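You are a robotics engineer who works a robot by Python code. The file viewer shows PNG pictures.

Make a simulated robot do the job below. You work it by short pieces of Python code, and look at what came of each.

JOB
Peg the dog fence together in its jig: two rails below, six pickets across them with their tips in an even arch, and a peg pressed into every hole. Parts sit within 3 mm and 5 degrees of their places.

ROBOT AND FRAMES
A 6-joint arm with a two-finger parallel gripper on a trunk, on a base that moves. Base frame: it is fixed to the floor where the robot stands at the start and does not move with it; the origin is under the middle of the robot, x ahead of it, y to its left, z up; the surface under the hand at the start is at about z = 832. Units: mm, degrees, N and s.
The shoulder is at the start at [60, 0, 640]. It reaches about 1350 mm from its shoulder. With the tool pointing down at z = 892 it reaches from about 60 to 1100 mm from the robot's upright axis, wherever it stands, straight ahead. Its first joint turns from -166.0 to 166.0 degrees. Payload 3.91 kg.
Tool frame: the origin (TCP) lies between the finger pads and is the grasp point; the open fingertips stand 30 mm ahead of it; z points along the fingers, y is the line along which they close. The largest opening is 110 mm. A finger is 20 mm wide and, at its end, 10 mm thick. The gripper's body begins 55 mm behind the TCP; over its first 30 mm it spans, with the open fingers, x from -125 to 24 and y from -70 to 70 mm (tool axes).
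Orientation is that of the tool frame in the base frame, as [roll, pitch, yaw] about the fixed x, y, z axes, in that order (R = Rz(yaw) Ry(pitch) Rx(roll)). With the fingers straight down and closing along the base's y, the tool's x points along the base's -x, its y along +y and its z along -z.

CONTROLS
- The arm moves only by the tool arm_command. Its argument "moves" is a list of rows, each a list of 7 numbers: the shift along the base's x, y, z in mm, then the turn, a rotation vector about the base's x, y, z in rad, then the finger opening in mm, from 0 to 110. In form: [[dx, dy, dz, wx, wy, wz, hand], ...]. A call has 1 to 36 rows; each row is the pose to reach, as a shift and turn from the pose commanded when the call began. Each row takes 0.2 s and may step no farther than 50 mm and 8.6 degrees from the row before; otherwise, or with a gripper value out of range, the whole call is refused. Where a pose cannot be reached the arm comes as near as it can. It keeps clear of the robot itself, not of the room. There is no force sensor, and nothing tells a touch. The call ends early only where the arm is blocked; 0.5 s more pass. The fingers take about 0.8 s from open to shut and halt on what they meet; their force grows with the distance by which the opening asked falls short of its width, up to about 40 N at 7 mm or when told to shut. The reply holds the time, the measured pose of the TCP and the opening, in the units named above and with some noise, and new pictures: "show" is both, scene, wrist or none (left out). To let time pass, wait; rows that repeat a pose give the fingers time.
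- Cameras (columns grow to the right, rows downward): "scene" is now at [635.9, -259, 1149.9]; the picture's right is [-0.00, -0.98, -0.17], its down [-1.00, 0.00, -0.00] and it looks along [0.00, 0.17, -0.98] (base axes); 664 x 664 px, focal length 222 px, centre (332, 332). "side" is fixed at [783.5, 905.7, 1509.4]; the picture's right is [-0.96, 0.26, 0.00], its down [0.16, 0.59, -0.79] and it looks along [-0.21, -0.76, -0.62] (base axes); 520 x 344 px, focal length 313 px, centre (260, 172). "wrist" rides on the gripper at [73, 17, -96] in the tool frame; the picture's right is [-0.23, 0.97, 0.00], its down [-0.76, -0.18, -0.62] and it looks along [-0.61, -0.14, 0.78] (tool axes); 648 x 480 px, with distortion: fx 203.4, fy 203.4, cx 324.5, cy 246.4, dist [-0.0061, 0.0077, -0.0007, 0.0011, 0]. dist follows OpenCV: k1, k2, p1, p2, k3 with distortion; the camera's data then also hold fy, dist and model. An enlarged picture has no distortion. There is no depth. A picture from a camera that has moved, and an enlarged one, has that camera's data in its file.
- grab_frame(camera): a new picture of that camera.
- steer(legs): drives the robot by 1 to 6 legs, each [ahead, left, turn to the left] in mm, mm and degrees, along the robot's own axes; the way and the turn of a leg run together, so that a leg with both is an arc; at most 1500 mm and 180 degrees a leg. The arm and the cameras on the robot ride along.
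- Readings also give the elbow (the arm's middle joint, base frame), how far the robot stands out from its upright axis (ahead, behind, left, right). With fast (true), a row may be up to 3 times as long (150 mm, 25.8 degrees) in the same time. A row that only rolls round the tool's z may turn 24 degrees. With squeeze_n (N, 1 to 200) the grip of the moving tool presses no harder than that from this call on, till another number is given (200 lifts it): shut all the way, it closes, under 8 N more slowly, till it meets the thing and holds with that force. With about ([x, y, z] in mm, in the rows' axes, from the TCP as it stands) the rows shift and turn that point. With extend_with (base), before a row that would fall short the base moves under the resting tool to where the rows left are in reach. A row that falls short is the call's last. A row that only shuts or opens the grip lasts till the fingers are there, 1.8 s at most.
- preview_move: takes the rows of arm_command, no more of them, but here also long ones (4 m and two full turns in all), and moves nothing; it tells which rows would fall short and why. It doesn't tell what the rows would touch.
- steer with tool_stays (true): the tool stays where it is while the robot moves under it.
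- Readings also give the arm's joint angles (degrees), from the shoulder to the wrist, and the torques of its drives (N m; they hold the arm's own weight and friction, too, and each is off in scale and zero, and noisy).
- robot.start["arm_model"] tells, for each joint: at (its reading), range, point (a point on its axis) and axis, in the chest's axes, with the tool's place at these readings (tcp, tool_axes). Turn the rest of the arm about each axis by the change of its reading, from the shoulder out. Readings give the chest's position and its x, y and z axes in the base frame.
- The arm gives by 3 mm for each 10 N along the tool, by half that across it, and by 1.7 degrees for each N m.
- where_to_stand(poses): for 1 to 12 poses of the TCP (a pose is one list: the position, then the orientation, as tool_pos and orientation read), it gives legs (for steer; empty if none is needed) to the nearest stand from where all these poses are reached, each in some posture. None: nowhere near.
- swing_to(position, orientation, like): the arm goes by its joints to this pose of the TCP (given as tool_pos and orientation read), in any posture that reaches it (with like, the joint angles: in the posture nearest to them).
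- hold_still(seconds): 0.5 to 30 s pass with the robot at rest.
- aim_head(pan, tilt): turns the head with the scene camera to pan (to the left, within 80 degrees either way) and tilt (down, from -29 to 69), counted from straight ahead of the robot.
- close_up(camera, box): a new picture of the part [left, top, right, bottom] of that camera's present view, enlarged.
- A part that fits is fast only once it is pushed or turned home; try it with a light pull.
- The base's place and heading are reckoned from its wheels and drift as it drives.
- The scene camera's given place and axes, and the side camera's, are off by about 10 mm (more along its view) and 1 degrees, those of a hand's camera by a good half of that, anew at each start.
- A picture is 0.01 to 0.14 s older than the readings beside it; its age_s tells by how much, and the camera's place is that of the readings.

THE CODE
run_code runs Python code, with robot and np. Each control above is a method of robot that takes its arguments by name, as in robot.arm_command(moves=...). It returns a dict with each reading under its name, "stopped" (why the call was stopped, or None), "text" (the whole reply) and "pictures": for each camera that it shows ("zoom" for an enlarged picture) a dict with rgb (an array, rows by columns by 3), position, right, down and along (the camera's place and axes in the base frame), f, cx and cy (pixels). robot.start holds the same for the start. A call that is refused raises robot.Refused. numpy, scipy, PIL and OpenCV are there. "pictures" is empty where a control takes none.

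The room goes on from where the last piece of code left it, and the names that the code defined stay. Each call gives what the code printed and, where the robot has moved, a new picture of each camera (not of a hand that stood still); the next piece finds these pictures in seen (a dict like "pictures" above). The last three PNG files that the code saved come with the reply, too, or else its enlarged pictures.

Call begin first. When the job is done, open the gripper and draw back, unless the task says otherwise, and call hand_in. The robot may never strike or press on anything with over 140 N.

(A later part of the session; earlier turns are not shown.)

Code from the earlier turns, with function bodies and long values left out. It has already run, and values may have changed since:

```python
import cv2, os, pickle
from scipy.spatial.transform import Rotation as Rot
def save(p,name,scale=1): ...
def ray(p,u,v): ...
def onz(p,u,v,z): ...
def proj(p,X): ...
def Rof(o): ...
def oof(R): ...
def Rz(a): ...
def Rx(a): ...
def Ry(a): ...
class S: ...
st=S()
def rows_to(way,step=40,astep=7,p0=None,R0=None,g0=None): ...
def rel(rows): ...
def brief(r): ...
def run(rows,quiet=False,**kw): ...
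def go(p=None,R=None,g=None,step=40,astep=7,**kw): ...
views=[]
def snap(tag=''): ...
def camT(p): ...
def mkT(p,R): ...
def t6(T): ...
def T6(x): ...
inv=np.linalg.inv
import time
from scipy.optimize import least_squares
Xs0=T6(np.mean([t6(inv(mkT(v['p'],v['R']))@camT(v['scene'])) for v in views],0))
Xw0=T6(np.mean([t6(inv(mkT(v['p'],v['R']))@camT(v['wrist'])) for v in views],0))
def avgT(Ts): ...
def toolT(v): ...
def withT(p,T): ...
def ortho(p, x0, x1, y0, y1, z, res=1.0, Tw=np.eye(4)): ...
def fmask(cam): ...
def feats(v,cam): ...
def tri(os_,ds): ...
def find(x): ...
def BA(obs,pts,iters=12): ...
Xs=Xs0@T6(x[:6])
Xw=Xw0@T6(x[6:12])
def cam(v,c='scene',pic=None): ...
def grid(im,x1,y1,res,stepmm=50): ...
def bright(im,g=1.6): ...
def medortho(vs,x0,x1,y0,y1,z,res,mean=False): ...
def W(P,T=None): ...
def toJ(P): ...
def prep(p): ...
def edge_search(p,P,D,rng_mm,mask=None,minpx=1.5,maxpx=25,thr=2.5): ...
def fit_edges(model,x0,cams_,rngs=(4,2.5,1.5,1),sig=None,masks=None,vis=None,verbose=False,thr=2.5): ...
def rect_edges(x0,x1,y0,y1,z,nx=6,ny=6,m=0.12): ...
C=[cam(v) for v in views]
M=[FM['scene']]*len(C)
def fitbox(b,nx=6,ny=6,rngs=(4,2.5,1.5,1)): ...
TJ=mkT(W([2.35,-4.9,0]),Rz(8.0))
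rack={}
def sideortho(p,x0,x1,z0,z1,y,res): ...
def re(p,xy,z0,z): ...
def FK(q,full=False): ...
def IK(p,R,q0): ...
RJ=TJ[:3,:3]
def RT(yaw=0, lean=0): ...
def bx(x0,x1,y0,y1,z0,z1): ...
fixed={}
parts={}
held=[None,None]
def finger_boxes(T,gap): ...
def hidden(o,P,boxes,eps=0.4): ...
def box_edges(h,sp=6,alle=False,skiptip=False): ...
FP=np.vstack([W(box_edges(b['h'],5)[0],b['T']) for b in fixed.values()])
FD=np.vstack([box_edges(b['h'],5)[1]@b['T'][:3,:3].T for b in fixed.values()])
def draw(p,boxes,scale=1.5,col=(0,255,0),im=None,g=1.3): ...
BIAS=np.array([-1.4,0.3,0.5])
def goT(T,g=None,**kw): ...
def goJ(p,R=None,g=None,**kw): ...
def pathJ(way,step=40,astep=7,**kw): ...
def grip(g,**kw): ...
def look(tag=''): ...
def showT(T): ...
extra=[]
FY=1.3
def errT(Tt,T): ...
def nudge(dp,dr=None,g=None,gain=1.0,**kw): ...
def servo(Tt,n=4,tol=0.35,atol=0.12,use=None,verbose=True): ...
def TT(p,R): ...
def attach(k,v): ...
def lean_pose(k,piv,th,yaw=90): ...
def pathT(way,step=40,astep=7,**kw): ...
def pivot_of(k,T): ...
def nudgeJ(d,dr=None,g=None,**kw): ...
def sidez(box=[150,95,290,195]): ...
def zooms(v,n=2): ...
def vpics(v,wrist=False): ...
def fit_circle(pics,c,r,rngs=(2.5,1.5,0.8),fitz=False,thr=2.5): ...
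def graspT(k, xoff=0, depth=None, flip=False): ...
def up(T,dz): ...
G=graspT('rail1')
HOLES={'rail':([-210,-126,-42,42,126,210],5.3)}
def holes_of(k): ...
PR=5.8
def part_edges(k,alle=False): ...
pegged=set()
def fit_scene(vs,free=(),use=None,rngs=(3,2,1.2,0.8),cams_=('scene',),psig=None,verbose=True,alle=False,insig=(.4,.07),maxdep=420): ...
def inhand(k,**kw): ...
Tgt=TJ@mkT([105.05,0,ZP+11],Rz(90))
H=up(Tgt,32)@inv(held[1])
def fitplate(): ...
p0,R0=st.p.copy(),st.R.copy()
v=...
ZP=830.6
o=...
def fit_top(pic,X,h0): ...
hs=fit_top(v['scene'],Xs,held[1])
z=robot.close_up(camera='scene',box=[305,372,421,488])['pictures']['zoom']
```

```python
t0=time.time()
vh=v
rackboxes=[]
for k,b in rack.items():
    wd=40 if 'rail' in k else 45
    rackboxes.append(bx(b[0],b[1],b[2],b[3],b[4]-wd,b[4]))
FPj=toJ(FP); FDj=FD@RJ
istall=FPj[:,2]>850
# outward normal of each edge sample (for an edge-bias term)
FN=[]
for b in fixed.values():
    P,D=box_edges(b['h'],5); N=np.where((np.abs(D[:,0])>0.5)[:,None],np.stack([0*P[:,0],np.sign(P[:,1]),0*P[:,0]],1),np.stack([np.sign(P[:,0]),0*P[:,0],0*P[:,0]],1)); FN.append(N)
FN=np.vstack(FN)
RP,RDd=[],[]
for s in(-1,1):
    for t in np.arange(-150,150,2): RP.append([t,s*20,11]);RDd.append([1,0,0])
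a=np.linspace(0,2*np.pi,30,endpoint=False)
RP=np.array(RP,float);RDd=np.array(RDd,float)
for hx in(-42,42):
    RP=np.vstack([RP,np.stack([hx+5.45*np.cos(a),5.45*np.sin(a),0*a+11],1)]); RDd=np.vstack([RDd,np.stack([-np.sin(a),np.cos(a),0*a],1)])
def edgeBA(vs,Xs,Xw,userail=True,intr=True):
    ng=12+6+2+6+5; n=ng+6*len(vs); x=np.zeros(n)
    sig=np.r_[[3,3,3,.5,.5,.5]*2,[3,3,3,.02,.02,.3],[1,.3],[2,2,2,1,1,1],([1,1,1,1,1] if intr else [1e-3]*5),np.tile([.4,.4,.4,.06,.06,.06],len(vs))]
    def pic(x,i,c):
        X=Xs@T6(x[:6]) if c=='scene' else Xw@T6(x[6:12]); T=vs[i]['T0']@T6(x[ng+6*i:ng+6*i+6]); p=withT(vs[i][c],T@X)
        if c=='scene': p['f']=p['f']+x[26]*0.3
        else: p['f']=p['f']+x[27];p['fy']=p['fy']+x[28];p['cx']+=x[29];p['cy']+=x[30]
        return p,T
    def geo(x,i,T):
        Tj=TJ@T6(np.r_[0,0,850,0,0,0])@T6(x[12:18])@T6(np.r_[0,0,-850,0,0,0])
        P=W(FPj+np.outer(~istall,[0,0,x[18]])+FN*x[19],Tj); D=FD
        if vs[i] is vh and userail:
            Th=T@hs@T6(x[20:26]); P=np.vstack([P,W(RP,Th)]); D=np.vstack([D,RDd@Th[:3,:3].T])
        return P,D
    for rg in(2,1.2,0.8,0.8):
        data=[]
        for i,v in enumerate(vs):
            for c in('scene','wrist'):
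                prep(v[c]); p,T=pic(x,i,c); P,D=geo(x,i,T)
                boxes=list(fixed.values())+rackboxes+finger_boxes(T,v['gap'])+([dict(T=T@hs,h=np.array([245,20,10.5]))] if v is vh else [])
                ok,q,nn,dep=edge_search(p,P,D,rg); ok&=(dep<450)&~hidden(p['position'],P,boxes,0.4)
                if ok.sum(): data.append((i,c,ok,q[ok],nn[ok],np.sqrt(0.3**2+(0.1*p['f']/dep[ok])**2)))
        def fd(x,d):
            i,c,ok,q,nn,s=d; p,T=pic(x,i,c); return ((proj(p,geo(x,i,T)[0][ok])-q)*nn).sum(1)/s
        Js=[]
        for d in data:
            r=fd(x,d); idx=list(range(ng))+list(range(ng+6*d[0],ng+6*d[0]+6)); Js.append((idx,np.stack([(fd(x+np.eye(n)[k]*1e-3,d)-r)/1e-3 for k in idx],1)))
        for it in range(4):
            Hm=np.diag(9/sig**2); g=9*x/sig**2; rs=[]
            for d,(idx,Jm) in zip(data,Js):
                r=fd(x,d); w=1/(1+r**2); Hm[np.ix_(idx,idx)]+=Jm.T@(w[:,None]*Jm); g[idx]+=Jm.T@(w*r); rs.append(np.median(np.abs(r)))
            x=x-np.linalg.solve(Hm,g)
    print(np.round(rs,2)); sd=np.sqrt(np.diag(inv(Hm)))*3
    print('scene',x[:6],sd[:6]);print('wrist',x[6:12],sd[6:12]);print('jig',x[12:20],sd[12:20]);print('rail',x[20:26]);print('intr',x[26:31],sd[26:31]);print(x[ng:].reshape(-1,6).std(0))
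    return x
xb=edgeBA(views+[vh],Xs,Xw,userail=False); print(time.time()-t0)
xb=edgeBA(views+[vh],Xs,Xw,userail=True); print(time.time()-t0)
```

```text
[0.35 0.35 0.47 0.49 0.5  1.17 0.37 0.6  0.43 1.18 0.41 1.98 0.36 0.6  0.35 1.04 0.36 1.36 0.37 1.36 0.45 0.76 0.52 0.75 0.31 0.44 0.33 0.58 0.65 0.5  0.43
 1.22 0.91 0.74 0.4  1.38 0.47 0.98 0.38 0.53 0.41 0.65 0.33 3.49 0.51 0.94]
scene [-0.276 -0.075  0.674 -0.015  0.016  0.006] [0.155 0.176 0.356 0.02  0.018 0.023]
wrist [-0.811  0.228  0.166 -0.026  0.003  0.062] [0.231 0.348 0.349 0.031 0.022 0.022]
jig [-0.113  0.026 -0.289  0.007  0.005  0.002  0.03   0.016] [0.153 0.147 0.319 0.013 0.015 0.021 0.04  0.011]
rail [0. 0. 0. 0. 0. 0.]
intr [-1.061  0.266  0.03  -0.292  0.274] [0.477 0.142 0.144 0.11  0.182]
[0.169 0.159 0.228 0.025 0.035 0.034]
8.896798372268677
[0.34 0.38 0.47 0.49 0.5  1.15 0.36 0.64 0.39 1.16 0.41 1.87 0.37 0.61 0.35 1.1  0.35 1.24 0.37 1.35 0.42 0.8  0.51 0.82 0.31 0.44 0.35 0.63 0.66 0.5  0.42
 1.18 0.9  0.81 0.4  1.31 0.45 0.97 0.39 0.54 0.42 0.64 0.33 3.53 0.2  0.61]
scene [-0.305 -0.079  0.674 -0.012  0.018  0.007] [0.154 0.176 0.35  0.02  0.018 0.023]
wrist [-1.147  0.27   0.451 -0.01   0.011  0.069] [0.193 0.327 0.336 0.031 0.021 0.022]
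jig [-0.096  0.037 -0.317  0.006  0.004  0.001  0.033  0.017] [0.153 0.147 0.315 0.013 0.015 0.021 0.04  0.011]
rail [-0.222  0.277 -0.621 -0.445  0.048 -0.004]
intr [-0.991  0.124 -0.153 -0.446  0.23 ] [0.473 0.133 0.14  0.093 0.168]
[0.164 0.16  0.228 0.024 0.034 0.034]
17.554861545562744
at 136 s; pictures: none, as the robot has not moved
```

```python
def solo(v,c,X,boxes,rngs=(3,2,1.2,0.8)):
    prep(v[c]); x=np.zeros(6); T0=v['T0']@X
    for rg in rngs:
        p=withT(v[c],T0@T6(x)); ok,q,nn,dep=edge_search(p,FP,FD,rg); ok&=(dep<450)&~hidden(p['position'],FP,boxes,0.4)
        s=np.sqrt(0.3**2+(0.1*p['f']/dep[ok])**2)
        f=lambda x: np.r_[((proj(withT(v[c],T0@T6(x)),FP[ok])-q[ok])*nn[ok]).sum(1)/s,x/np.array([2,2,2,.5,.5,.5])]
        so=least_squares(f,x,loss='cauchy',f_scale=rg*1.3); x=so.x
    return x,ok.sum(),np.median(np.abs(so.fun))
for i,v_ in enumerate(views):
    boxes=list(fixed.values())+rackboxes+finger_boxes(v_['T0'],v_['gap'])
    a=solo(v_,'scene',Xs,boxes); b=solo(v_,'wrist',Xw,boxes)
    print(i,a[0].round(2),a[1],'%.2f'%a[2],'|',b[0].round(2),b[1],'%.2f'%b[2], v_['scene']['age_s'],v_['wrist']['age_s'])
v_=views[20]; save(draw(cam(v_,'wrist'),list(fixed.values()),2.2,g=1.8),'a.png')
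```

```text
0 [ 0.08 -0.09 -0.49 -0.01 -0.    0.05] 386 0.34 | [ 0.13 -0.36 -0.47 -0.11 -0.02  0.03] 178 0.27 0.036 0.032
1 [-0.02  0.3   0.52 -0.04 -0.04  0.  ] 577 0.37 | [-0.18  0.07  0.27  0.06  0.06  0.07] 166 0.28 0.022 0.052
2 [-0.09 -0.42  0.11 -0.   -0.02  0.06] 456 0.28 | [ 0.38  0.27 -0.2   0.1  -0.05  0.12] 471 0.44 0.028 0.025
3 [-0.56 -0.38  0.14 -0.02  0.01  0.02] 697 0.34 | [ 1.23 -0.92  0.08 -0.07 -0.05  0.  ] 243 0.35 0.048 0.045
4 [-0.37 -0.02 -0.03 -0.02  0.04  0.02] 690 0.31 | [-0.23  1.08  0.7   0.01  0.03  0.02] 451 0.37 0.037 0.034
5 [-0.06  0.41  0.03  0.02 -0.01 -0.01] 617 0.27 | [-1.33  0.88  0.53 -0.08  0.07  0.04] 355 0.46 0.04 0.037
6 [-0.37 -0.16  0.1  -0.07  0.    0.01] 729 0.34 | [ 0.68  0.24  0.2   0.03 -0.05 -0.02] 458 0.47 0.046 0.043
7 [ 0.09 -0.24  0.36 -0.04  0.08 -0.  ] 427 0.31 | [ 0.25  0.38  0.39  0.12 -0.04 -0.02] 179 0.45 0.033 0.029
8 [-0.49 -0.28  0.03  0.03  0.04  0.  ] 727 0.31 | [ 0.67 -0.85 -0.47 -0.02 -0.09  0.03] 309 0.37 0.055 0.051
9 [-0.49 -0.2  -0.36 -0.01  0.05  0.01] 715 0.34 | [-1.34 -0.86 -1.14 -0.05  0.02  0.04] 402 0.50 0.027 0.056
10 [-0.02 -0.51  0.16 -0.07  0.02  0.08] 599 0.36 | [ 0.97  0.15  0.36  0.05 -0.12  0.03] 295 0.37 0.033 0.029
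11 [-0.64  0.29  0.21  0.06  0.   -0.07] 142 0.38 | [ 0.07 -1.33  1.13 -0.16 -0.1  -0.11] 125 0.62 0.053 0.05
12 [ 0.08 -0.06  0.05 -0.03 -0.01  0.04] 294 0.32 | [ 0.81  1.05 -1.17  0.   -0.    0.13] 291 0.32 0.043 0.04
13 [ 0.06 -0.76 -0.06 -0.05 -0.04 -0.  ] 182 0.31 | [ 0.17 -0.32  0.23 -0.07  0.03  0.04] 149 0.31 0.03 0.027
14 [ 0.17  0.21  0.01 -0.02 -0.04  0.03] 343 0.40 | [ 0.09  0.2  -0.31 -0.03  0.06  0.05] 234 0.31 0.034 0.03
15 [-0.2  -0.35 -0.22 -0.08  0.03 -0.01] 561 0.37 | [ 0.53 -0.66 -0.88 -0.05 -0.05 -0.01] 274 0.48 0.024 0.054
16 [-0.01 -0.01  0.48 -0.01  0.   -0.02] 561 0.52 | [ 0.57  0.31  0.52 -0.02  0.01  0.02] 365 0.34 0.046 0.043
17 [ 0.01 -0.04  0.7  -0.04  0.08  0.01] 165 0.33 | [ 1.55 -0.56 -0.7  -0.13 -0.14 -0.03] 109 0.34 0.05 0.047
18 [-0.12 -0.81 -0.82 -0.12  0.13 -0.06] 173 0.27 | [ 0.4   0.47 -0.95 -0.03 -0.11 -0.01] 166 0.42 0.037 0.034
19 [-0.44 -0.37  0.07 -0.11  0.05 -0.03] 602 0.34 | [-0.01  0.06  0.35  0.04 -0.05 -0.07] 458 0.49 0.024 0.054
20 [-0.11 -0.43 -0.27 -0.04 -0.02  0.01] 729 0.35 | [ 1.23  0.26  0.06 -0.02 -0.07  0.02] 370 0.43 0.046 0.042
21 [ 0.04  0.4  -0.58  0.02 -0.02  0.01] 371 0.32 | [-0.64 -0.87  1.03 -0.28 -0.16  0.02] 40 0.34 0.052 0.048
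at 136 s; pictures: a.png
```

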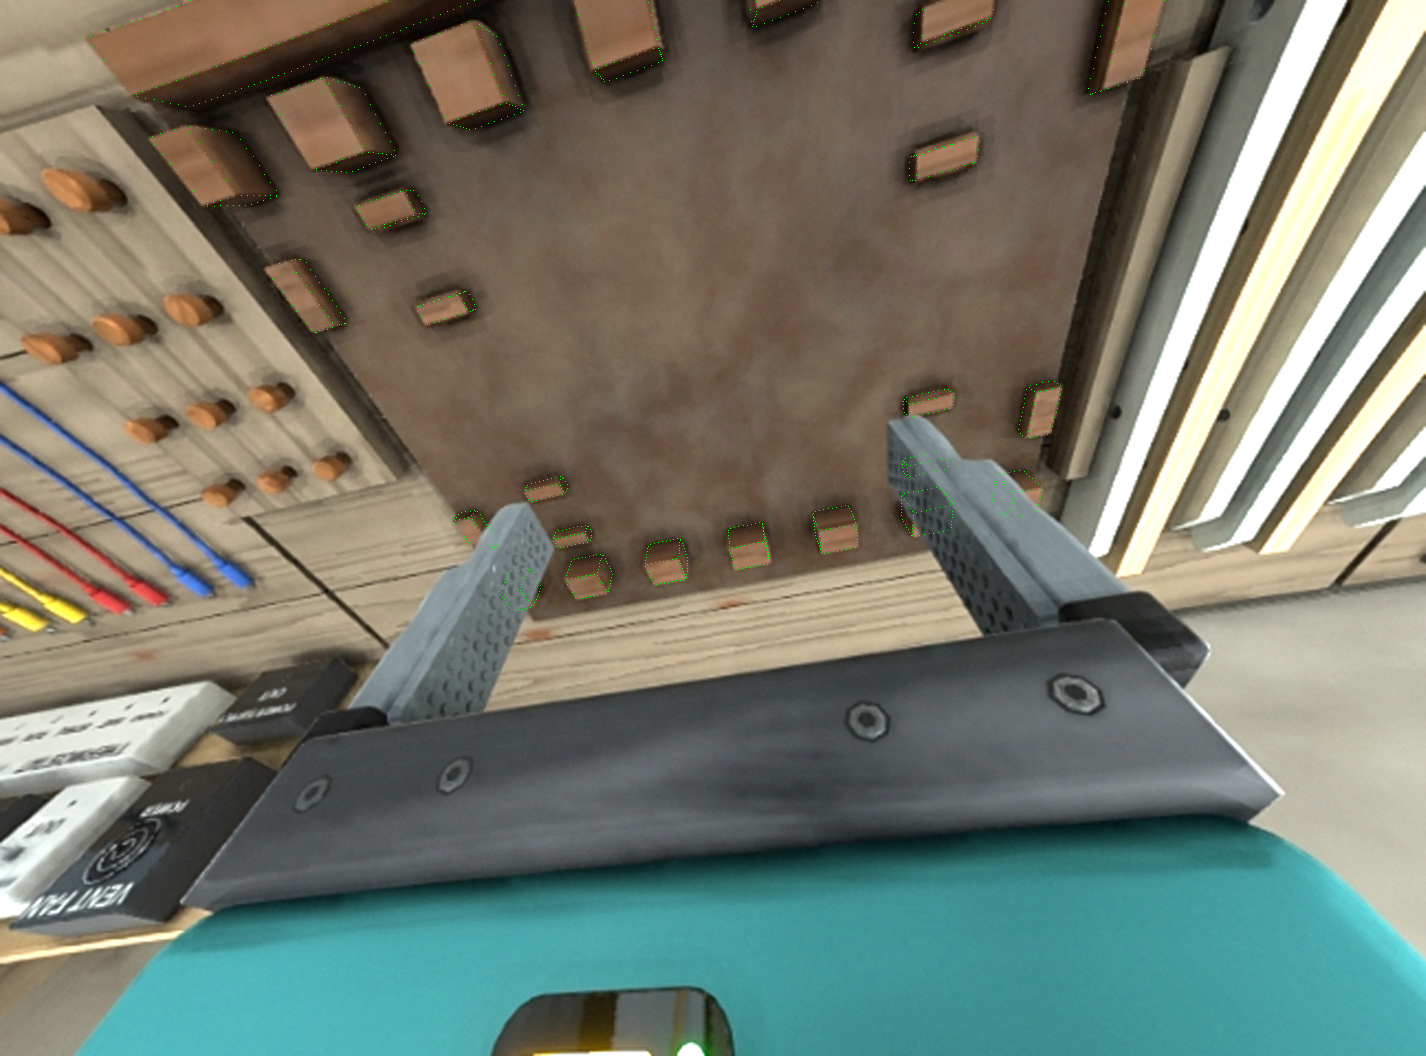

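```python
rows_=[]
for i,v_ in enumerate(views):
    boxes=list(fixed.values())+rackboxes+finger_boxes(v_['T0'],v_['gap'])
    Ts=v_['T0']@Xs@T6(solo(v_,'scene',Xs,boxes)[0])@inv(Xs); Tw=v_['T0']@Xw@T6(solo(v_,'wrist',Xw,boxes)[0])@inv(Xw)
    Gs=camT(v_['scene'])@inv(Xs0); Gw=camT(v_['wrist'])@inv(Xw0); Gt=mkT(v_['p'],v_['R']); Gc=mkT(v_['cmd'][0]+BIAS,v_['cmd'][1])
    rows_.append([t6(inv(a)@b) for a,b in[(Ts,Tw),(Ts,Gs),(Tw,Gw),(Ts,Gt),(Tw,Gt),(Ts,Gc),(Tw,Gc),(Gs,Gw),(Ts,Gw),(Tw,Gs)]])
rows_=np.array(rows_)
for n_,m,s in zip('Ts-Tw Ts-Gs Tw-Gw Ts-Gt Tw-Gt Ts-cmd Tw-cmd Gs-Gw Ts-Gw Tw-Gs'.split(),rows_.mean(0),rows_.std(0)): print(n_,m.round(2),s.round(2))
def shift(a,b,box):
    A=cv2.cvtColor(a[box[1]:box[3],box[0]:box[2]],cv2.COLOR_RGB2GRAY).astype(np.float32);B=cv2.cvtColor(b[box[1]:box[3],box[0]:box[2]],cv2.COLOR_RGB2GRAY).astype(np.float32)
    hp=lambda I:I-cv2.GaussianBlur(I,(0,0),4)
    return np.round(cv2.phaseCorrelate(hp(A),hp(B),cv2.createHanningWindow(A.shape[::-1],cv2.CV_32F))[0],1)
for i,v_ in enumerate(views):
    print(i,rows_[i,0,:3].round(2),rows_[i,7,:3].round(2),shift(views[0]['scene']['rgb'],v_['scene']['rgb'],(540,540,640,640)),shift(views[0]['wrist']['rgb'],v_['wrist']['rgb'],(370,305,510,350)))
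```

```text
Ts-Tw [ 0.11  0.04 -0.04  0.01 -0.06  0.03] [0.76 0.73 0.63 0.08 0.07 0.04]
Ts-Gs [ 0.07 -0.23 -0.04 -0.03 -0.02 -0.01] [0.28 0.25 0.19 0.04 0.03 0.03]
Tw-Gw [ 0.01 -0.03 -0.02 -0.03  0.04 -0.03] [0.72 0.97 0.76 0.09 0.09 0.06]
Ts-Gt [ 0.23 -0.24  0.05  0.   -0.06 -0.  ] [0.56 0.54 0.66 0.07 0.09 0.07]
Tw-Gt [ 0.12 -0.28  0.09 -0.   -0.   -0.04] [0.85 0.8  0.76 0.09 0.1  0.06]
Ts-cmd [ 0.2  -0.06 -0.01  0.   -0.1  -0.01] [0.77 0.51 0.43 0.16 0.14 0.1 ]
Tw-cmd [ 0.09 -0.11  0.03 -0.   -0.04 -0.04] [1.13 0.83 0.77 0.17 0.15 0.11]
Gs-Gw [ 0.04  0.25 -0.02  0.    0.01  0.02] [0.68 0.7  0.48 0.05 0.04 0.04]
Ts-Gw [ 0.11  0.01 -0.06 -0.03 -0.01  0.  ] [0.73 0.55 0.5  0.06 0.04 0.05]
Tw-Gs [-0.03 -0.27  0.   -0.04  0.04 -0.05] [0.59 0.58 0.61 0.08 0.08 0.04]
0 [0.6  0.21 0.17] [1.62 0.26 0.68] [-0. -0.] [0.  0.5]
1 [-0.57 -0.14 -0.11] [-0.69  0.67  0.18] [ 2.3 -2.1] [0.1 0.8]
2 [ 0.38  0.11 -0.42] [ 1.04 -0.66 -0.52] [-1.2  2. ] [-0.1  0.5]
3 [0.61 0.65 0.3 ] [ 0.32 -0.45 -0.62] [-0.5  0.8] [0.2 0.8]
4 [-1.17 -0.82 -0.04] [-0.35  1.31 -0.24] [ 4.9 -3.3] [-0.1  0.9]
5 [-1.22 -1.48 -0.15] [-1.22  0.2   0.55] [3.1 7.6] [-0.1  0.9]
6 [-0.3   0.12 -0.03] [ 0.47 -0.19 -0.05] [ 2.2 -2.8] [0.3 0.7]
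7 [-0.26  0.24 -0.13] [-0.2   0.29 -0.16] [0.  0.1] [0.1 0.4]
8 [ 1.05  0.22 -0.04] [-0.3  -1.26 -0.42] [0.1 2.8] [0.  0.6]
9 [ 1.87 -1.43 -0.12] [-1.01 -0.06  0.42] [4.  3.7] [-0.5  0.8]
10 [-0.02  0.56  0.02] [ 0.33 -0.12  0.17] [ 0.2 -0. ] [0.1 0.6]
11 [-0.17 -0.64  1.3 ] [ 0.71  0.38 -0.89] [ 4.6 -3.8] [0.4 0.6]
12 [-0.25  0.76 -1.6 ] [-0.93 -0.41  0.17] [2.  5.5] [-0.1  0.5]
13 [0.67 0.27 0.18] [ 0.5   0.69 -0.38] [-0.5  0.6] [-0.1  0.9]
14 [-0.27  0.29 -0.31] [-0.01  0.53 -0.11] [ 1.8 -0.9] [-0.   0.5]
15 [ 1.23  0.49 -0.14] [ 0.09 -0.33  0.21] [0.2 4. ] [0.1 1.2]
16 [-0.86  0.45 -0.27] [-0.29  0.27  1.07] [ 3.  -0.5] [0.4 0.6]
17 [ 0.18  1.45 -1.01] [-0.35  0.57 -0.71] [1.8 6.7] [-0.3  0.5]
18 [ 1.11  0.27 -0.38] [ 0.61  0.19 -0.17] [ 0.3 -0.1] [0.1 0.6]
19 [ 0.13 -0.51  0.26] [ 0.36  0.85 -0.24] [ 3.3 -4.6] [0.8 0.6]
20 [-0.05  0.86  0.02] [ 0.58  0.47 -0.03] [ 0.5 -0.4] [0.3 0.7]
21 [-0.35 -1.    1.63] [-0.42  2.21  0.62] [3.  6.9] [-0.2  0.7]
at 136 s; pictures: none, as the robot has not moved
```

```python
HOLES['rail']=([-210,-126,-42,42,126,210],5.45)
CG=inv(T6(rows_[:,1].mean(0)))
def toolT(v): return camT(v['scene'])@inv(Xs0)@CG
def look(tag=''):
    r=robot.hold_still(seconds=0.5)
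    s=robot.grab_frame(camera='scene')['pictures']['scene']; w=robot.grab_frame(camera='wrist')['pictures']['wrist']
    v=dict(tag=tag,p=np.array(r['tool_pos']),R=Rof(r['orientation']),scene=s,wrist=w,cmd=(st.p.copy(),st.R.copy()),J=r['joint angles'],gap=r['finger_gap'],tq=r['joint torques'])
    v['T0']=toolT(v); st.v=v; return v
INS=(.25,.035)
def inhand(k,verbose=False,psig=[2,2,2,0.15,0.5,0.5],**kw):
    v=look(); o=fit_scene([v],free=[k],psig=psig,insig=INS,verbose=verbose,**kw); held[1]=inv(v['T'])@o[k]; parts[k]['T']=o[k]; return v
def servo_part(k,Tt,n=8,tol=0.3,atol=0.06,ttol=0.25,ztol=0.6,gain=0.8):
    for i in range(n+1):
        v=inhand(k); dp,dr=errT(Tt,parts[k]['T']); dj=RJ.T@dp; rj=parts[k]['T'][:3,:3].T@dr
        print('   err',dj.round(2),rj.round(2),'| hand',held[1][:3,3].round(2),oof(held[1][:3,:3]).round(2))
        if (np.abs(dj[:2]).max()<tol and abs(dj[2])<ztol and abs(rj[2])<atol and abs(rj[1])<ttol) or i==n: return v
        assert np.linalg.norm(dp)<8 and np.linalg.norm(dr)<3
        rj=rj*np.array([abs(rj[0])>0.5,abs(rj[1])>ttol*0.6,abs(rj[2])>atol*0.6])
        nudge(dp,parts[k]['T'][:3,:3]@rj,quiet=True,gain=gain if i else 1,step=1.0)
Tgt=TJ@mkT([105.05,0,ZP+11],Rz(90))
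held[1]=hs
v=servo_part('rail1',up(Tgt,32),n=2,tol=0.6,atol=0.15)
nudge([0,0,-15],step=5)
v=servo_part('rail1',up(Tgt,17),n=3,tol=0.6,atol=0.15)
nudge([0,0,-15],step=3)
v=servo_part('rail1',up(Tgt,2),n=8)
```

```text
err [-0.15 -0.81 -1.4 ] [-0.12  0.12 -0.55] | hand [-0.59 -0.62 21.82] [179.95  -0.35 179.91]
   err [0.11 0.32 0.35] [-0.17  0.16 -0.05] | hand [-0.59 -0.6  21.82] [179.95  -0.35 179.91]
t=138.6 pos [806.3, -91.9, 880.7] ori [179.8, 0.7, -82.0] gap 39.6 J [7.1, 16.2, 0.0, 89.9, 0.6, 74.0, -105.2] T [-0.67, -57.76, 2.0, -29.18, -0.31, 0.25, 0.08] stop None
   err [ 0.52 -0.29 -0.06] [-0.16  0.17 -0.06] | hand [-0.58 -0.6  21.82] [179.95  -0.35 179.91]
t=140.4 pos [807.5, -91.6, 865.6] ori [179.8, 0.7, -82.0] gap 39.6 J [7.2, 16.5, 0.0, 91.0, 0.6, 72.5, -105.2] T [0.64, -56.75, 2.19, -27.97, -0.24, 0.71, 0.23] stop None
   err [0.02 0.55 0.17] [-0.11  0.22 -0.  ] | hand [-0.59 -0.6  21.82] [179.95  -0.32 179.93]
   err [-0.01 -0.11  0.35] [-0.08 -0.24  0.03] | hand [-0.61 -0.6  21.81] [179.95  -0.31 179.94]
at 142 s; pictures: scene, wrist, side
```

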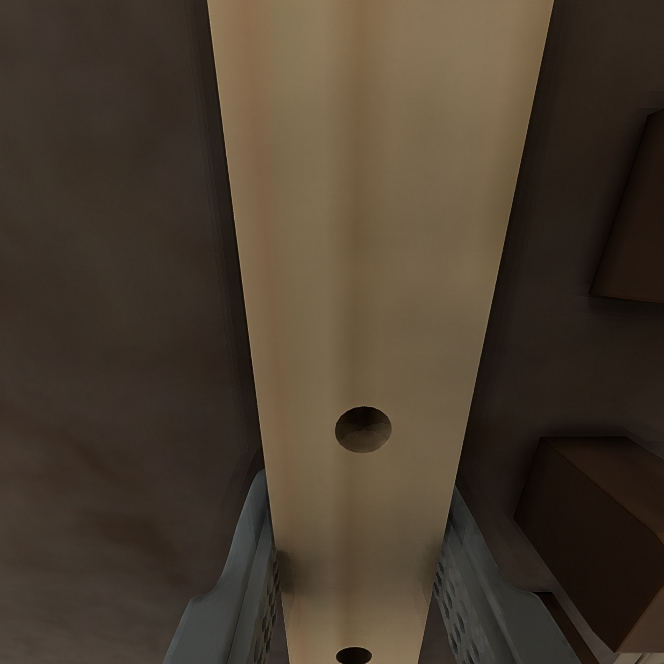

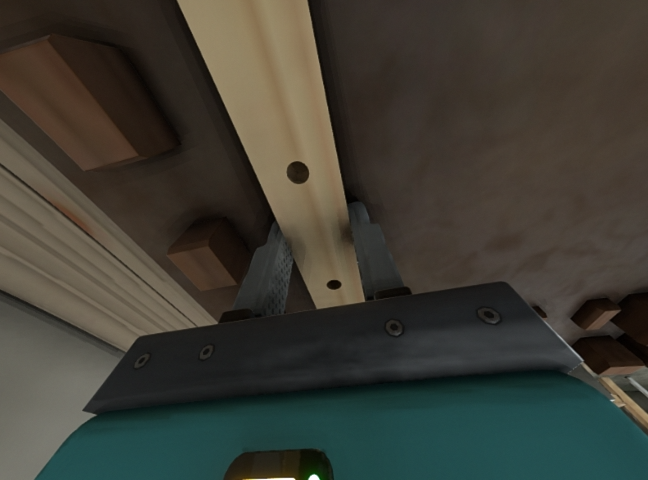

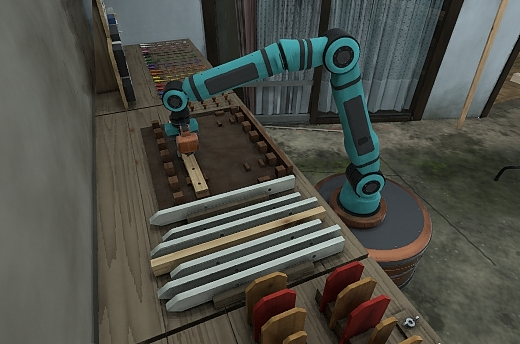

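```python
def zooms(v,n=2):
    s=664//n; v['zooms']=[robot.close_up(camera='scene',box=[i*s,j*s,(i+1)*s,(j+1)*s])['pictures']['zoom'] for i in range(n) for j in range(n)]; return v
nudge([0,0,-1.9],step=0.7)
v=inhand('rail1'); print(showT(parts['rail1']['T']))
grip(54); held[0]=None
parts['rail1']['T']=Tgt.copy()
nudge([0,0,40],step=10)
def survey(names,poses,psig=[3,3,0.6,0.05,0.05,1],rngs=(4,2.5,1.5,1,0.7),n=2):
    vs=[]
    for p,R in poses:
        goJ(p,R,quiet=True); vs.append(zooms(look(),n))
    o=fit_scene(vs,free=names,psig=psig,rngs=rngs,insig=INS,maxdep=330)
    for k in names: parts[k]['T']=o[k]
    return vs
vs=survey(['rail1'],[([60,-150,1000],RT(90)),([60,100,1000],RT(90))])
def holefit(vs,k,fitz=False):
    xs,r=holes_of(k); out=[]
    for x in xs:
        c=toJ(W([x,0,parts[k]['h'][2]],parts[k]['T'])); pics=[p for v in vs for p in vpics(v) if np.linalg.norm(p['position']-W(c))<300]
        o=fit_circle(pics,c,r,fitz=fitz); out.append(o[0]); print('   hole',k,c.round(2),o[0].round(2),o[1],'%.2f'%o[2])
    return np.array(out)
holefit(vs,'rail1',True)
save(draw(cam(vs[-1]),list(parts.values())+list(fixed.values()),1.5),'a.png')
```

```text
t=142.6 pos [806.8, -91.2, 864.7] ori [179.8, 0.2, -82.1] gap 39.6 J [7.0, 16.5, 0.0, 91.2, 0.2, 72.3, -104.9] T [-0.4, -56.83, 2.27, -27.96, -0.58, 0.43, 0.24] stop None
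xyz [104.98   0.13 841.65] rpy [ 0.07  0.03 90.  ]
t=143.9 pos [806.7, -90.1, 862.8] ori [179.8, 0.3, -82.1] gap 54.5 J [7.0, 16.5, 0.0, 91.3, 0.3, 72.2, -105.0] T [-0.25, -54.91, 2.29, -28.05, -0.39, 0.35, 0.06] stop None
t=145.2 pos [806.7, -91.0, 903.7] ori [179.8, 0.3, -82.1] gap 54.5 J [7.0, 15.8, 0.0, 88.0, 0.3, 76.2, -105.0] T [0.3, -54.91, 2.02, -28.34, -0.31, 0.38, 0.08] stop None
  rail1 xyz [104.48   0.27 841.67] rpy [-0.01 -0.01 90.  ] d [ 0.27  0.57  0.07 -0.01 -0.01 -0.  ] sd [0.06 0.05 0.08 0.05 0.03 0.01]
  n 2772 med 0.46 tool xyz [  59.01  101.4  1000.28] rpy [179.92  -0.02 -89.97] corr [-0.08  0.57  0.2  -0.   -0.02  0.  ]
   hole rail1 [ 104.47 -209.73  852.64] [ 104.48 -209.76    5.33  852.63] 76 0.43
   hole rail1 [ 104.48 -125.73  852.65] [ 104.48 -125.72    5.38  852.63] 67 0.27
   hole rail1 [104.48 -41.73 852.66] [104.47 -41.72   5.36 852.63] 148 0.38
   hole rail1 [104.48  42.27 852.67] [104.47  42.29   5.41 852.68] 148 0.33
   hole rail1 [104.49 126.27 852.68] [104.5  126.29   5.38 852.66] 67 0.27
   hole rail1 [104.49 210.27 852.69] [104.48 210.28   5.41 852.67] 76 0.29
at 150 s; pictures: scene, wrist, side, a.png
```

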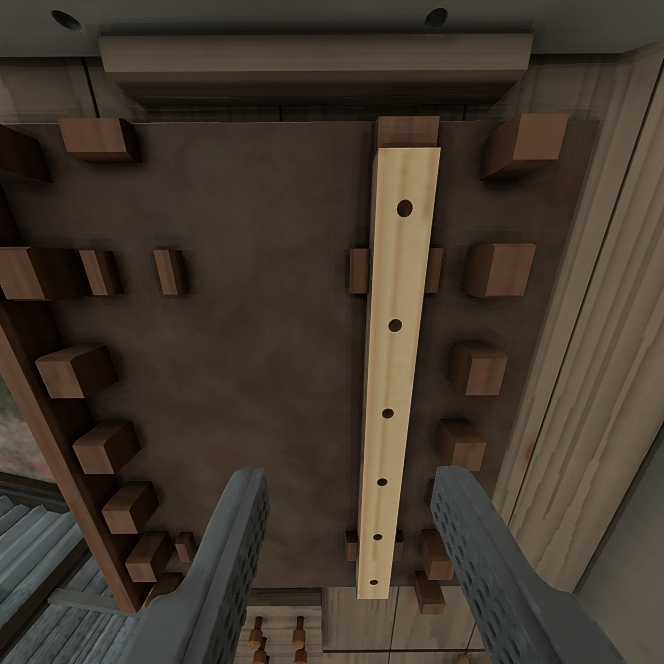

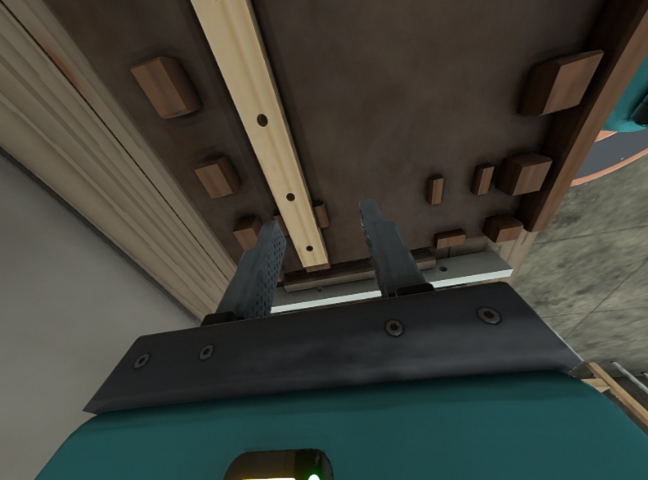

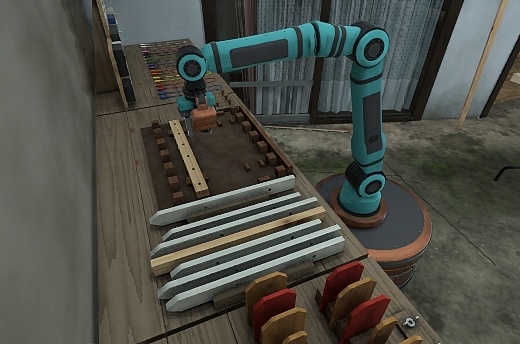

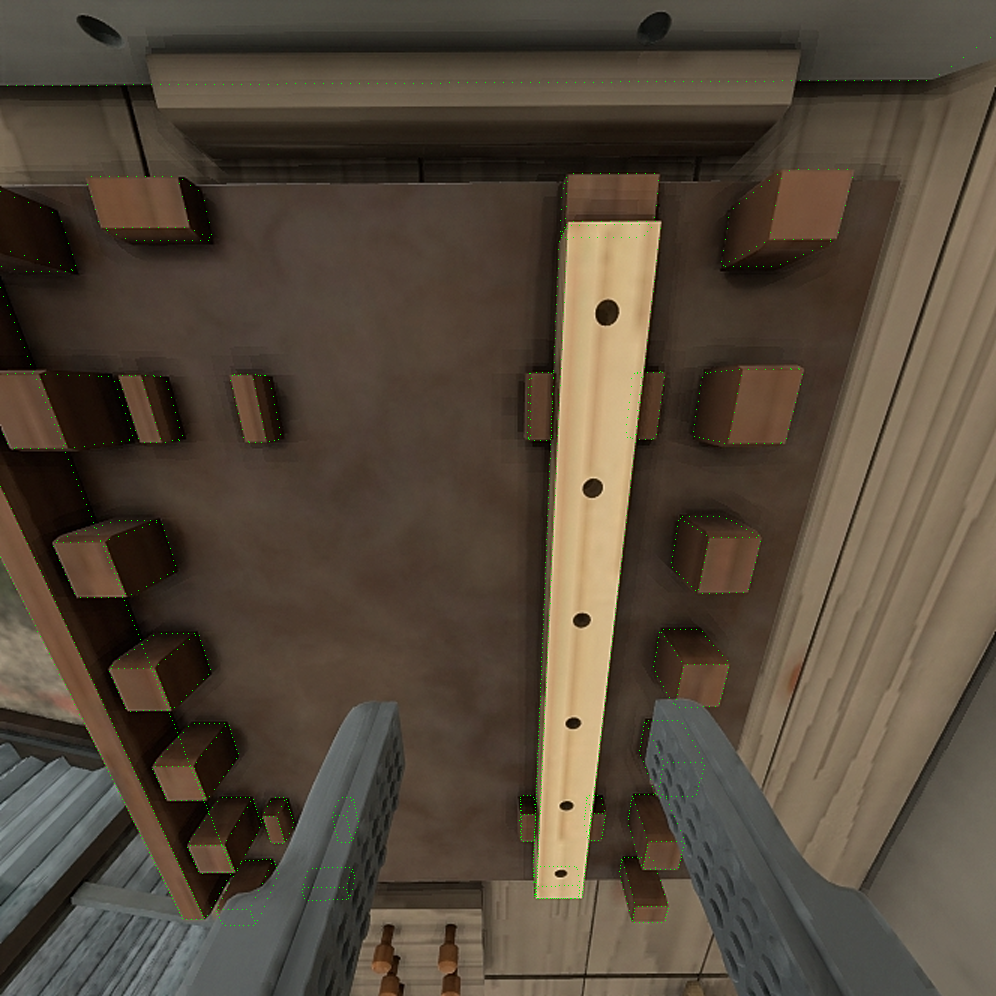

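```python
def servo(Tt,n=4,tol=0.5,atol=0.3,use=None,verbose=True):
    for i in range(n+1):
        v=look(); fit_scene([v],use=use,verbose=False,insig=INS); dp,dr=errT(Tt,v['T'])
        if verbose: print('   err',(RJ.T@dp).round(2),(RJ.T@dr).round(2))
        if (np.linalg.norm(dp)<tol and np.linalg.norm(dr)<atol) or i==n: return v
        assert np.linalg.norm(dp)<8 and np.linalg.norm(dr)<3
        nudge(dp,dr*(np.linalg.norm(dr)>atol),quiet=True,gain=0.85,step=2)
def com_off(k): return 0 if 'rail' in k else 8.0   # tip shifts the centre of mass
def pick_rack(k,depth=15):
    b=parts[k]; c=toJ(W([com_off(k),0,0],b['T'])); top=c[2]+b['h'][1]; g=2*b['h'][2]+10
    G=TT([c[0],c[1]-FY,top+30-depth],RT(0))
    pathT([(up(G,120),g),(up(G,30),g)],step=30,astep=6)
    servo(up(G,30),n=3,tol=0.7)
    nudge([0,0,-30],step=8,quiet=True)
    v=servo(G,n=2,tol=0.8)
    r=grip(0); assert abs(r['finger_gap']-2*b['h'][2])<2
    v=look(); fit_scene([v],use=[j for j in parts if j!=k],insig=INS,verbose=False); attach(k,v); a=v['scene']['rgb']
    nudge([0,0,25],step=6,quiet=True); nudge([0,0,85],step=20)
    v=look(); print('  in hand',held[1][:3,3].round(2),oof(held[1][:3,:3]).round(2),'gap',v['gap'])
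    save(np.hstack([a,v['scene']['rgb']]),'pick.png')
pick_rack('rail2')
pathJ([([20,250,1010],RT(0),None),([0,0,1010],RT(90),None)],step=30,astep=5)
pathT([(lean_pose('rail2',[20,0,930],th),None) for th in(10,20,30,40,50)],step=20,astep=3.5)
pathT([(lean_pose('rail2',[20,0,ZP+25],50),None)],step=15)
v=look(); print(pivot_of('rail2',v['T0']))
z=robot.close_up(camera='side',box=[140,70,330,210])['pictures']['zoom']; save(z,'a.png',1.5)
```

```text
t=154.4 pos [681.2, 372.1, 913.0] ori [-179.7, -0.1, -171.9] gap 32.4 J [-31.0, 13.0, 0.0, 90.8, -0.2, 76.2, 22.9] T [-0.18, -51.85, 2.06, -28.16, -0.51, 0.21, 0.04] stop None
   err [-0.39 -0.44 -0.95] [ 0.26 -0.23 -0.15]
   err [ 0.74 -0.07 -0.03] [-0.19  0.21 -0.15]
   err [-0.32  0.19  0.56] [-0.14  0.14  0.36]
   err [-0.44  0.42  0.15] [-0.09  0.07 -0.16]
   err [ 0.25 -0.25  0.1 ] [-0.04  0.07 -0.18]
t=160.7 pos [681.1, 371.0, 883.0] ori [179.8, 0.1, -171.9] gap 21.8 J [-30.9, 13.4, 0.0, 93.6, 0.0, 72.7, 22.8] T [-0.2, -50.0, 2.26, -27.1, -0.39, 0.13, 0.15] stop None
t=164.1 pos [681.4, 371.2, 993.0] ori [179.9, 0.1, -171.9] gap 21.8 J [-30.9, 12.1, 0.0, 83.6, -0.1, 83.9, 22.7] T [-0.45, -51.61, 2.42, -29.97, -0.48, 0.22, 0.01] stop None
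  in hand [-0.07  1.46 34.89] [ -90.03   -0.11 -179.85] gap 21.8
t=171.1 pos [702.8, -105.0, 1010.7] ori [179.8, 0.3, -81.9] gap 21.5 J [9.3, 5.1, 0.0, 90.6, 0.2, 84.4, -107.4] T [-1.11, -41.98, 2.41, -30.29, -0.2, 0.37, 0.02] stop None
t=174.6 pos [688.6, -106.9, 974.8] ori [-129.9, -0.2, -81.7] gap 21.5 J [15.3, -9.0, 0.0, 116.9, 37.9, 30.0, -139.9] T [0.08, -23.62, 2.17, -30.96, 0.13, -0.79, 0.18] stop None
t=176.1 pos [688.2, -105.7, 900.5] ori [-129.9, -0.1, -81.7] gap 21.5 J [15.3, -6.7, 0.0, 122.9, 49.3, 23.9, -152.6] T [-0.22, -24.86, 2.65, -29.55, 0.22, -0.26, 0.21] stop None
[[  20.39  -244.814  855.828]
 [  19.465    0.184  855.139]
 [  18.54   245.181  854.45 ]]
at 177 s; pictures: scene, wrist, side, pick.png, a.png
```

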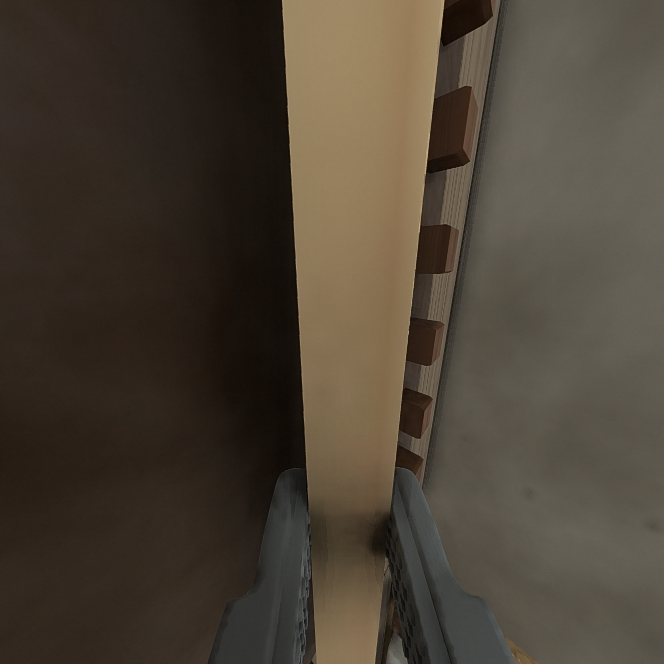

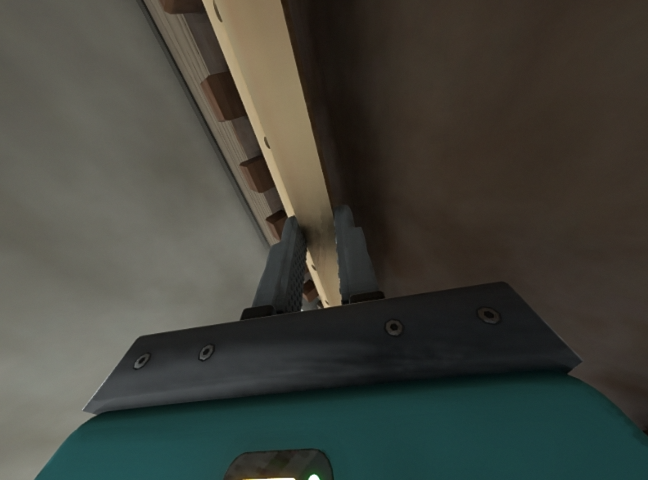

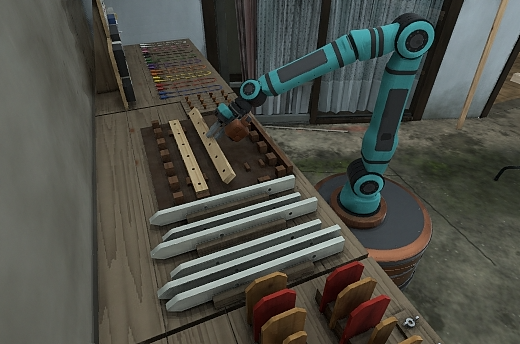

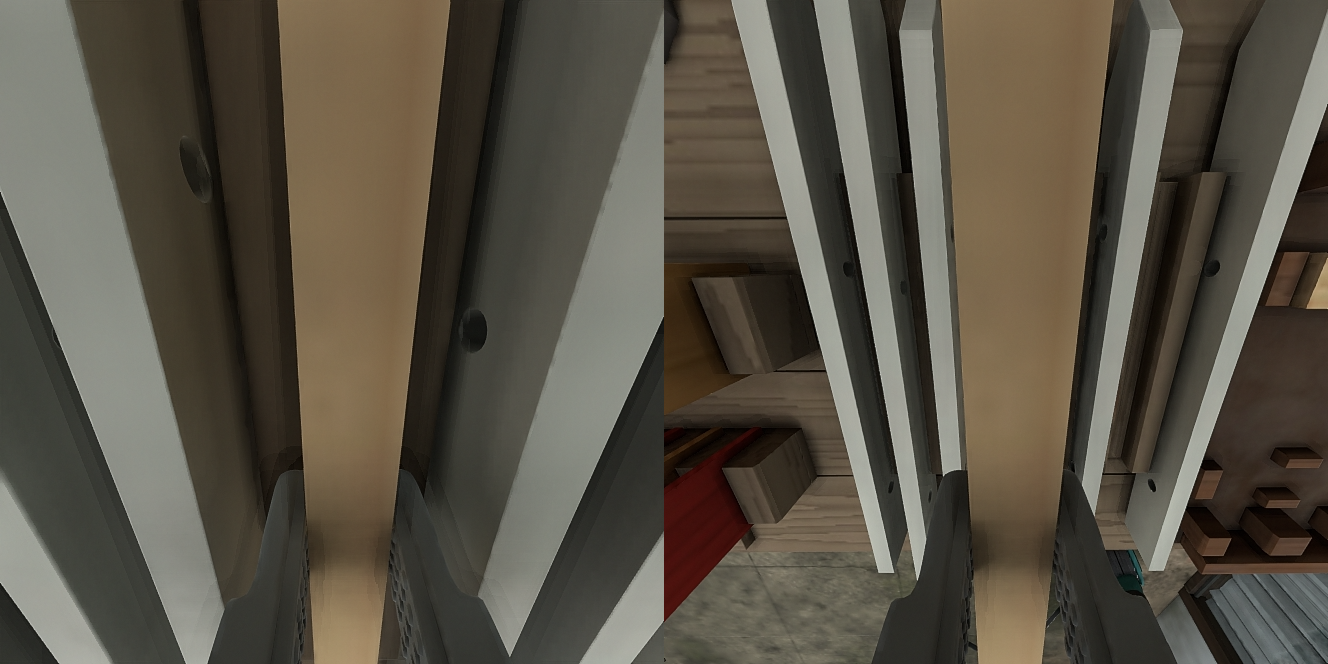

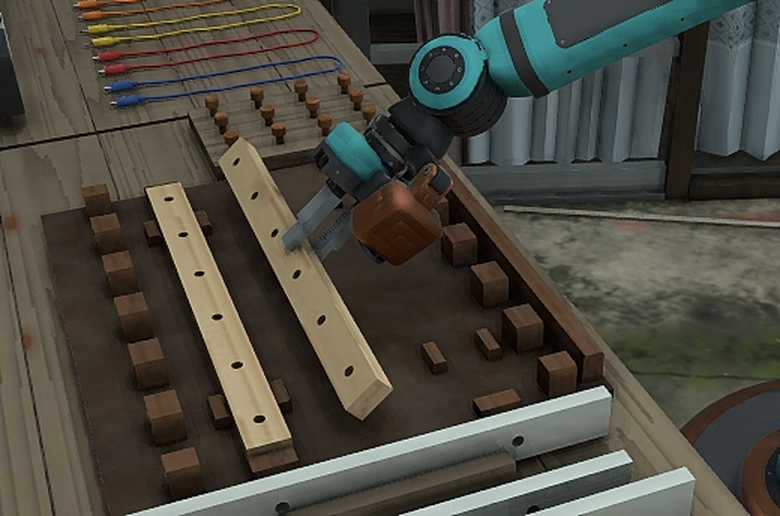

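```python
h0=held[1].copy()
for cs in [('scene',),('wrist',)]:
    o=fit_scene([v],free=['rail2'],cams_=cs,psig=[0.5,3,3,(0.1 if cs[0]=='scene' else 5),2,2],alle=(cs[0]=='wrist'),rngs=(2.5,2,1.2,0.8)); h=inv(v['T'])@o['rail2']; print(cs,h[:3,3],oof(h[:3,:3]))
im=draw(cam(v,'wrist'),[dict(T=o['rail2'],h=parts['rail2']['h'])],2); im=draw(cam(v,'wrist'),[dict(T=v['T']@h0,h=parts['rail2']['h'])],2,(255,0,0),im)
save(im[:700,300:900],'a.png',1.5)
```

```text
rail2 xyz [ 10.98   0.38 875.91] rpy [40.    0.21 90.25] d [-0.   -0.2  -0.54 -0.    0.06 -0.02] sd [0.5  2.82 1.03 0.1  0.69 1.88]
  n 186 med 0.43 tool xyz [-14.61   0.21 900.01] rpy [-130.03   -0.19  -89.59] corr [-0.16  0.02 -0.06  0.02 -0.02  0.  ]
('scene',) [-0.068  1.997 35.088] [ -90.028   -0.134 -179.914]
  rail2 xyz [ 13.21   0.63 875.28] rpy [39.77  0.17 90.62] d [ 0.   -2.34  0.47 -0.24  0.27  0.27] sd [0.5  1.56 0.38 0.48 0.33 1.29]
  n 223 med 0.54 tool xyz [-14.66   0.44 899.99] rpy [-130.04   -0.18  -89.57] corr [-0.39  0.07 -0.09  0.01 -0.04 -0.  ]
('wrist',) [-0.062  0.987 37.235] [-90.268   0.155 179.88 ]
at 177 s; pictures: a.png
```

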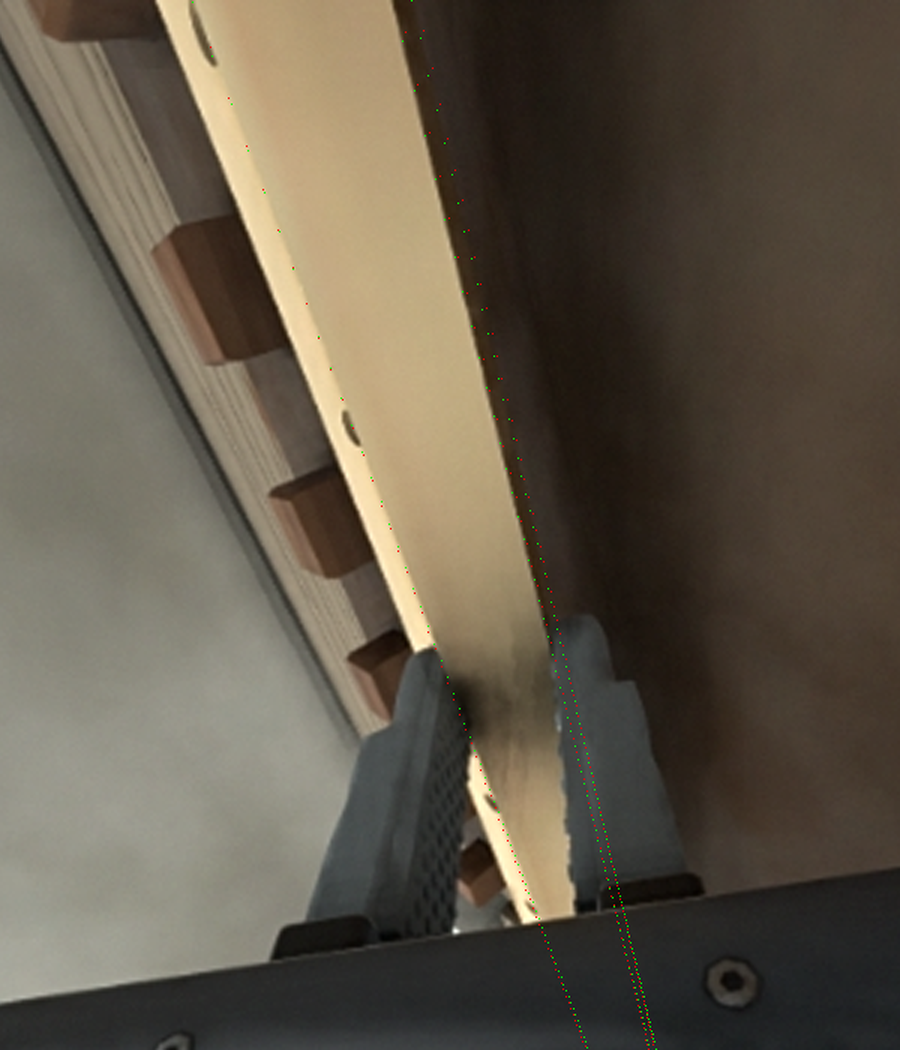

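```python
def edge_inhand(k,v,verbose=True):
    # upper edge face of a board held on edge, from the head camera alone
    h=parts[k]['h']; prep(v['scene']); p=withT(v['scene'],Xs); ts=np.arange(-25,140,1.5)
    P0=np.array([[t,h[1],s*h[2]] for s in(-1,1) for t in ts]); h0=held[1]
    def model(x):
        T=h0@T6(np.r_[0,x[0],x[1],0,x[2],x[3]]); return W(P0,T),np.tile(T[:3,0],(len(P0),1))
    x,n,m=fit_edges(model,[0,0,0,0],[p],rngs=(2,1.5,1,.5,.3),sig=[10,10,10,10]); held[1]=h0@T6(np.r_[0,x[0],x[1],0,x[2],x[3]])
    if verbose: print('  on edge',held[1][:3,3].round(2),oof(held[1][:3,:3]).round(2),n,'%.2f'%m,'gap',v['gap'])
held[1]=h0@T6(np.r_[0,-2,0,0,0,0])
edge_inhand('rail2',v)
v=look(); edge_inhand('rail2',v)
def set_edge(k,zs,v):
    pv=pivot_of(k,v['T0']); print(pv.round(1))
    tilt=np.degrees((pv[2,2]-pv[0,2])/(pv[2,1]-pv[0,1]))
    nudgeJ([0,0,zs+4-pv[1,2]],[-tilt if abs(tilt)>0.3 else 0,0,0],step=6,quiet=True)
    v=look(); edge_inhand(k,v); pv=pivot_of(k,v['T0']); print(pv.round(1))
    nudgeJ([0,0,zs+0.4-pv[1,2]],step=1.5,quiet=True)
    v=look(); edge_inhand(k,v); pv=pivot_of(k,v['T0']); print(pv.round(1))
    return v,pv
v,pv=set_edge('rail2',ZP,v)
def finger_low(v,g):
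    return toJ(W(np.array([[x,held[1][1,3]+g/2+10,30] for x in(-10,10)]),v['T0']))[:,2].min()
print('finger corner above plate at 30:',finger_low(v,30)-ZP)
```

```text
on edge [-0.06  1.02 38.13] [ -90.03    0.2  -179.91] 182 0.22 gap 21.5
  on edge [-0.06  1.02 38.14] [ -90.03    0.2  -179.92] 182 0.21 gap 21.5
[[  24.4 -244.7  853.6]
 [  22.3    0.3  853.5]
 [  20.2  245.2  853.4]]
  on edge [-0.06  0.82 36.8 ] [-90.03  -1.01 179.89] 182 0.44 gap 21.5
[[  19.9 -245.   840. ]
 [  21.2   -0.1  836. ]
 [  22.6  244.9  832. ]]
  on edge [-0.03  1.03 37.99] [ -90.03   -0.06 -179.93] 180 0.19 gap 21.5
[[  23.2 -243.7  830.6]
 [  21.7    1.3  830.6]
 [  20.3  246.3  830.6]]
finger corner above plate at 30: 7.255212647533654
at 180 s; pictures: scene, wrist, side
```

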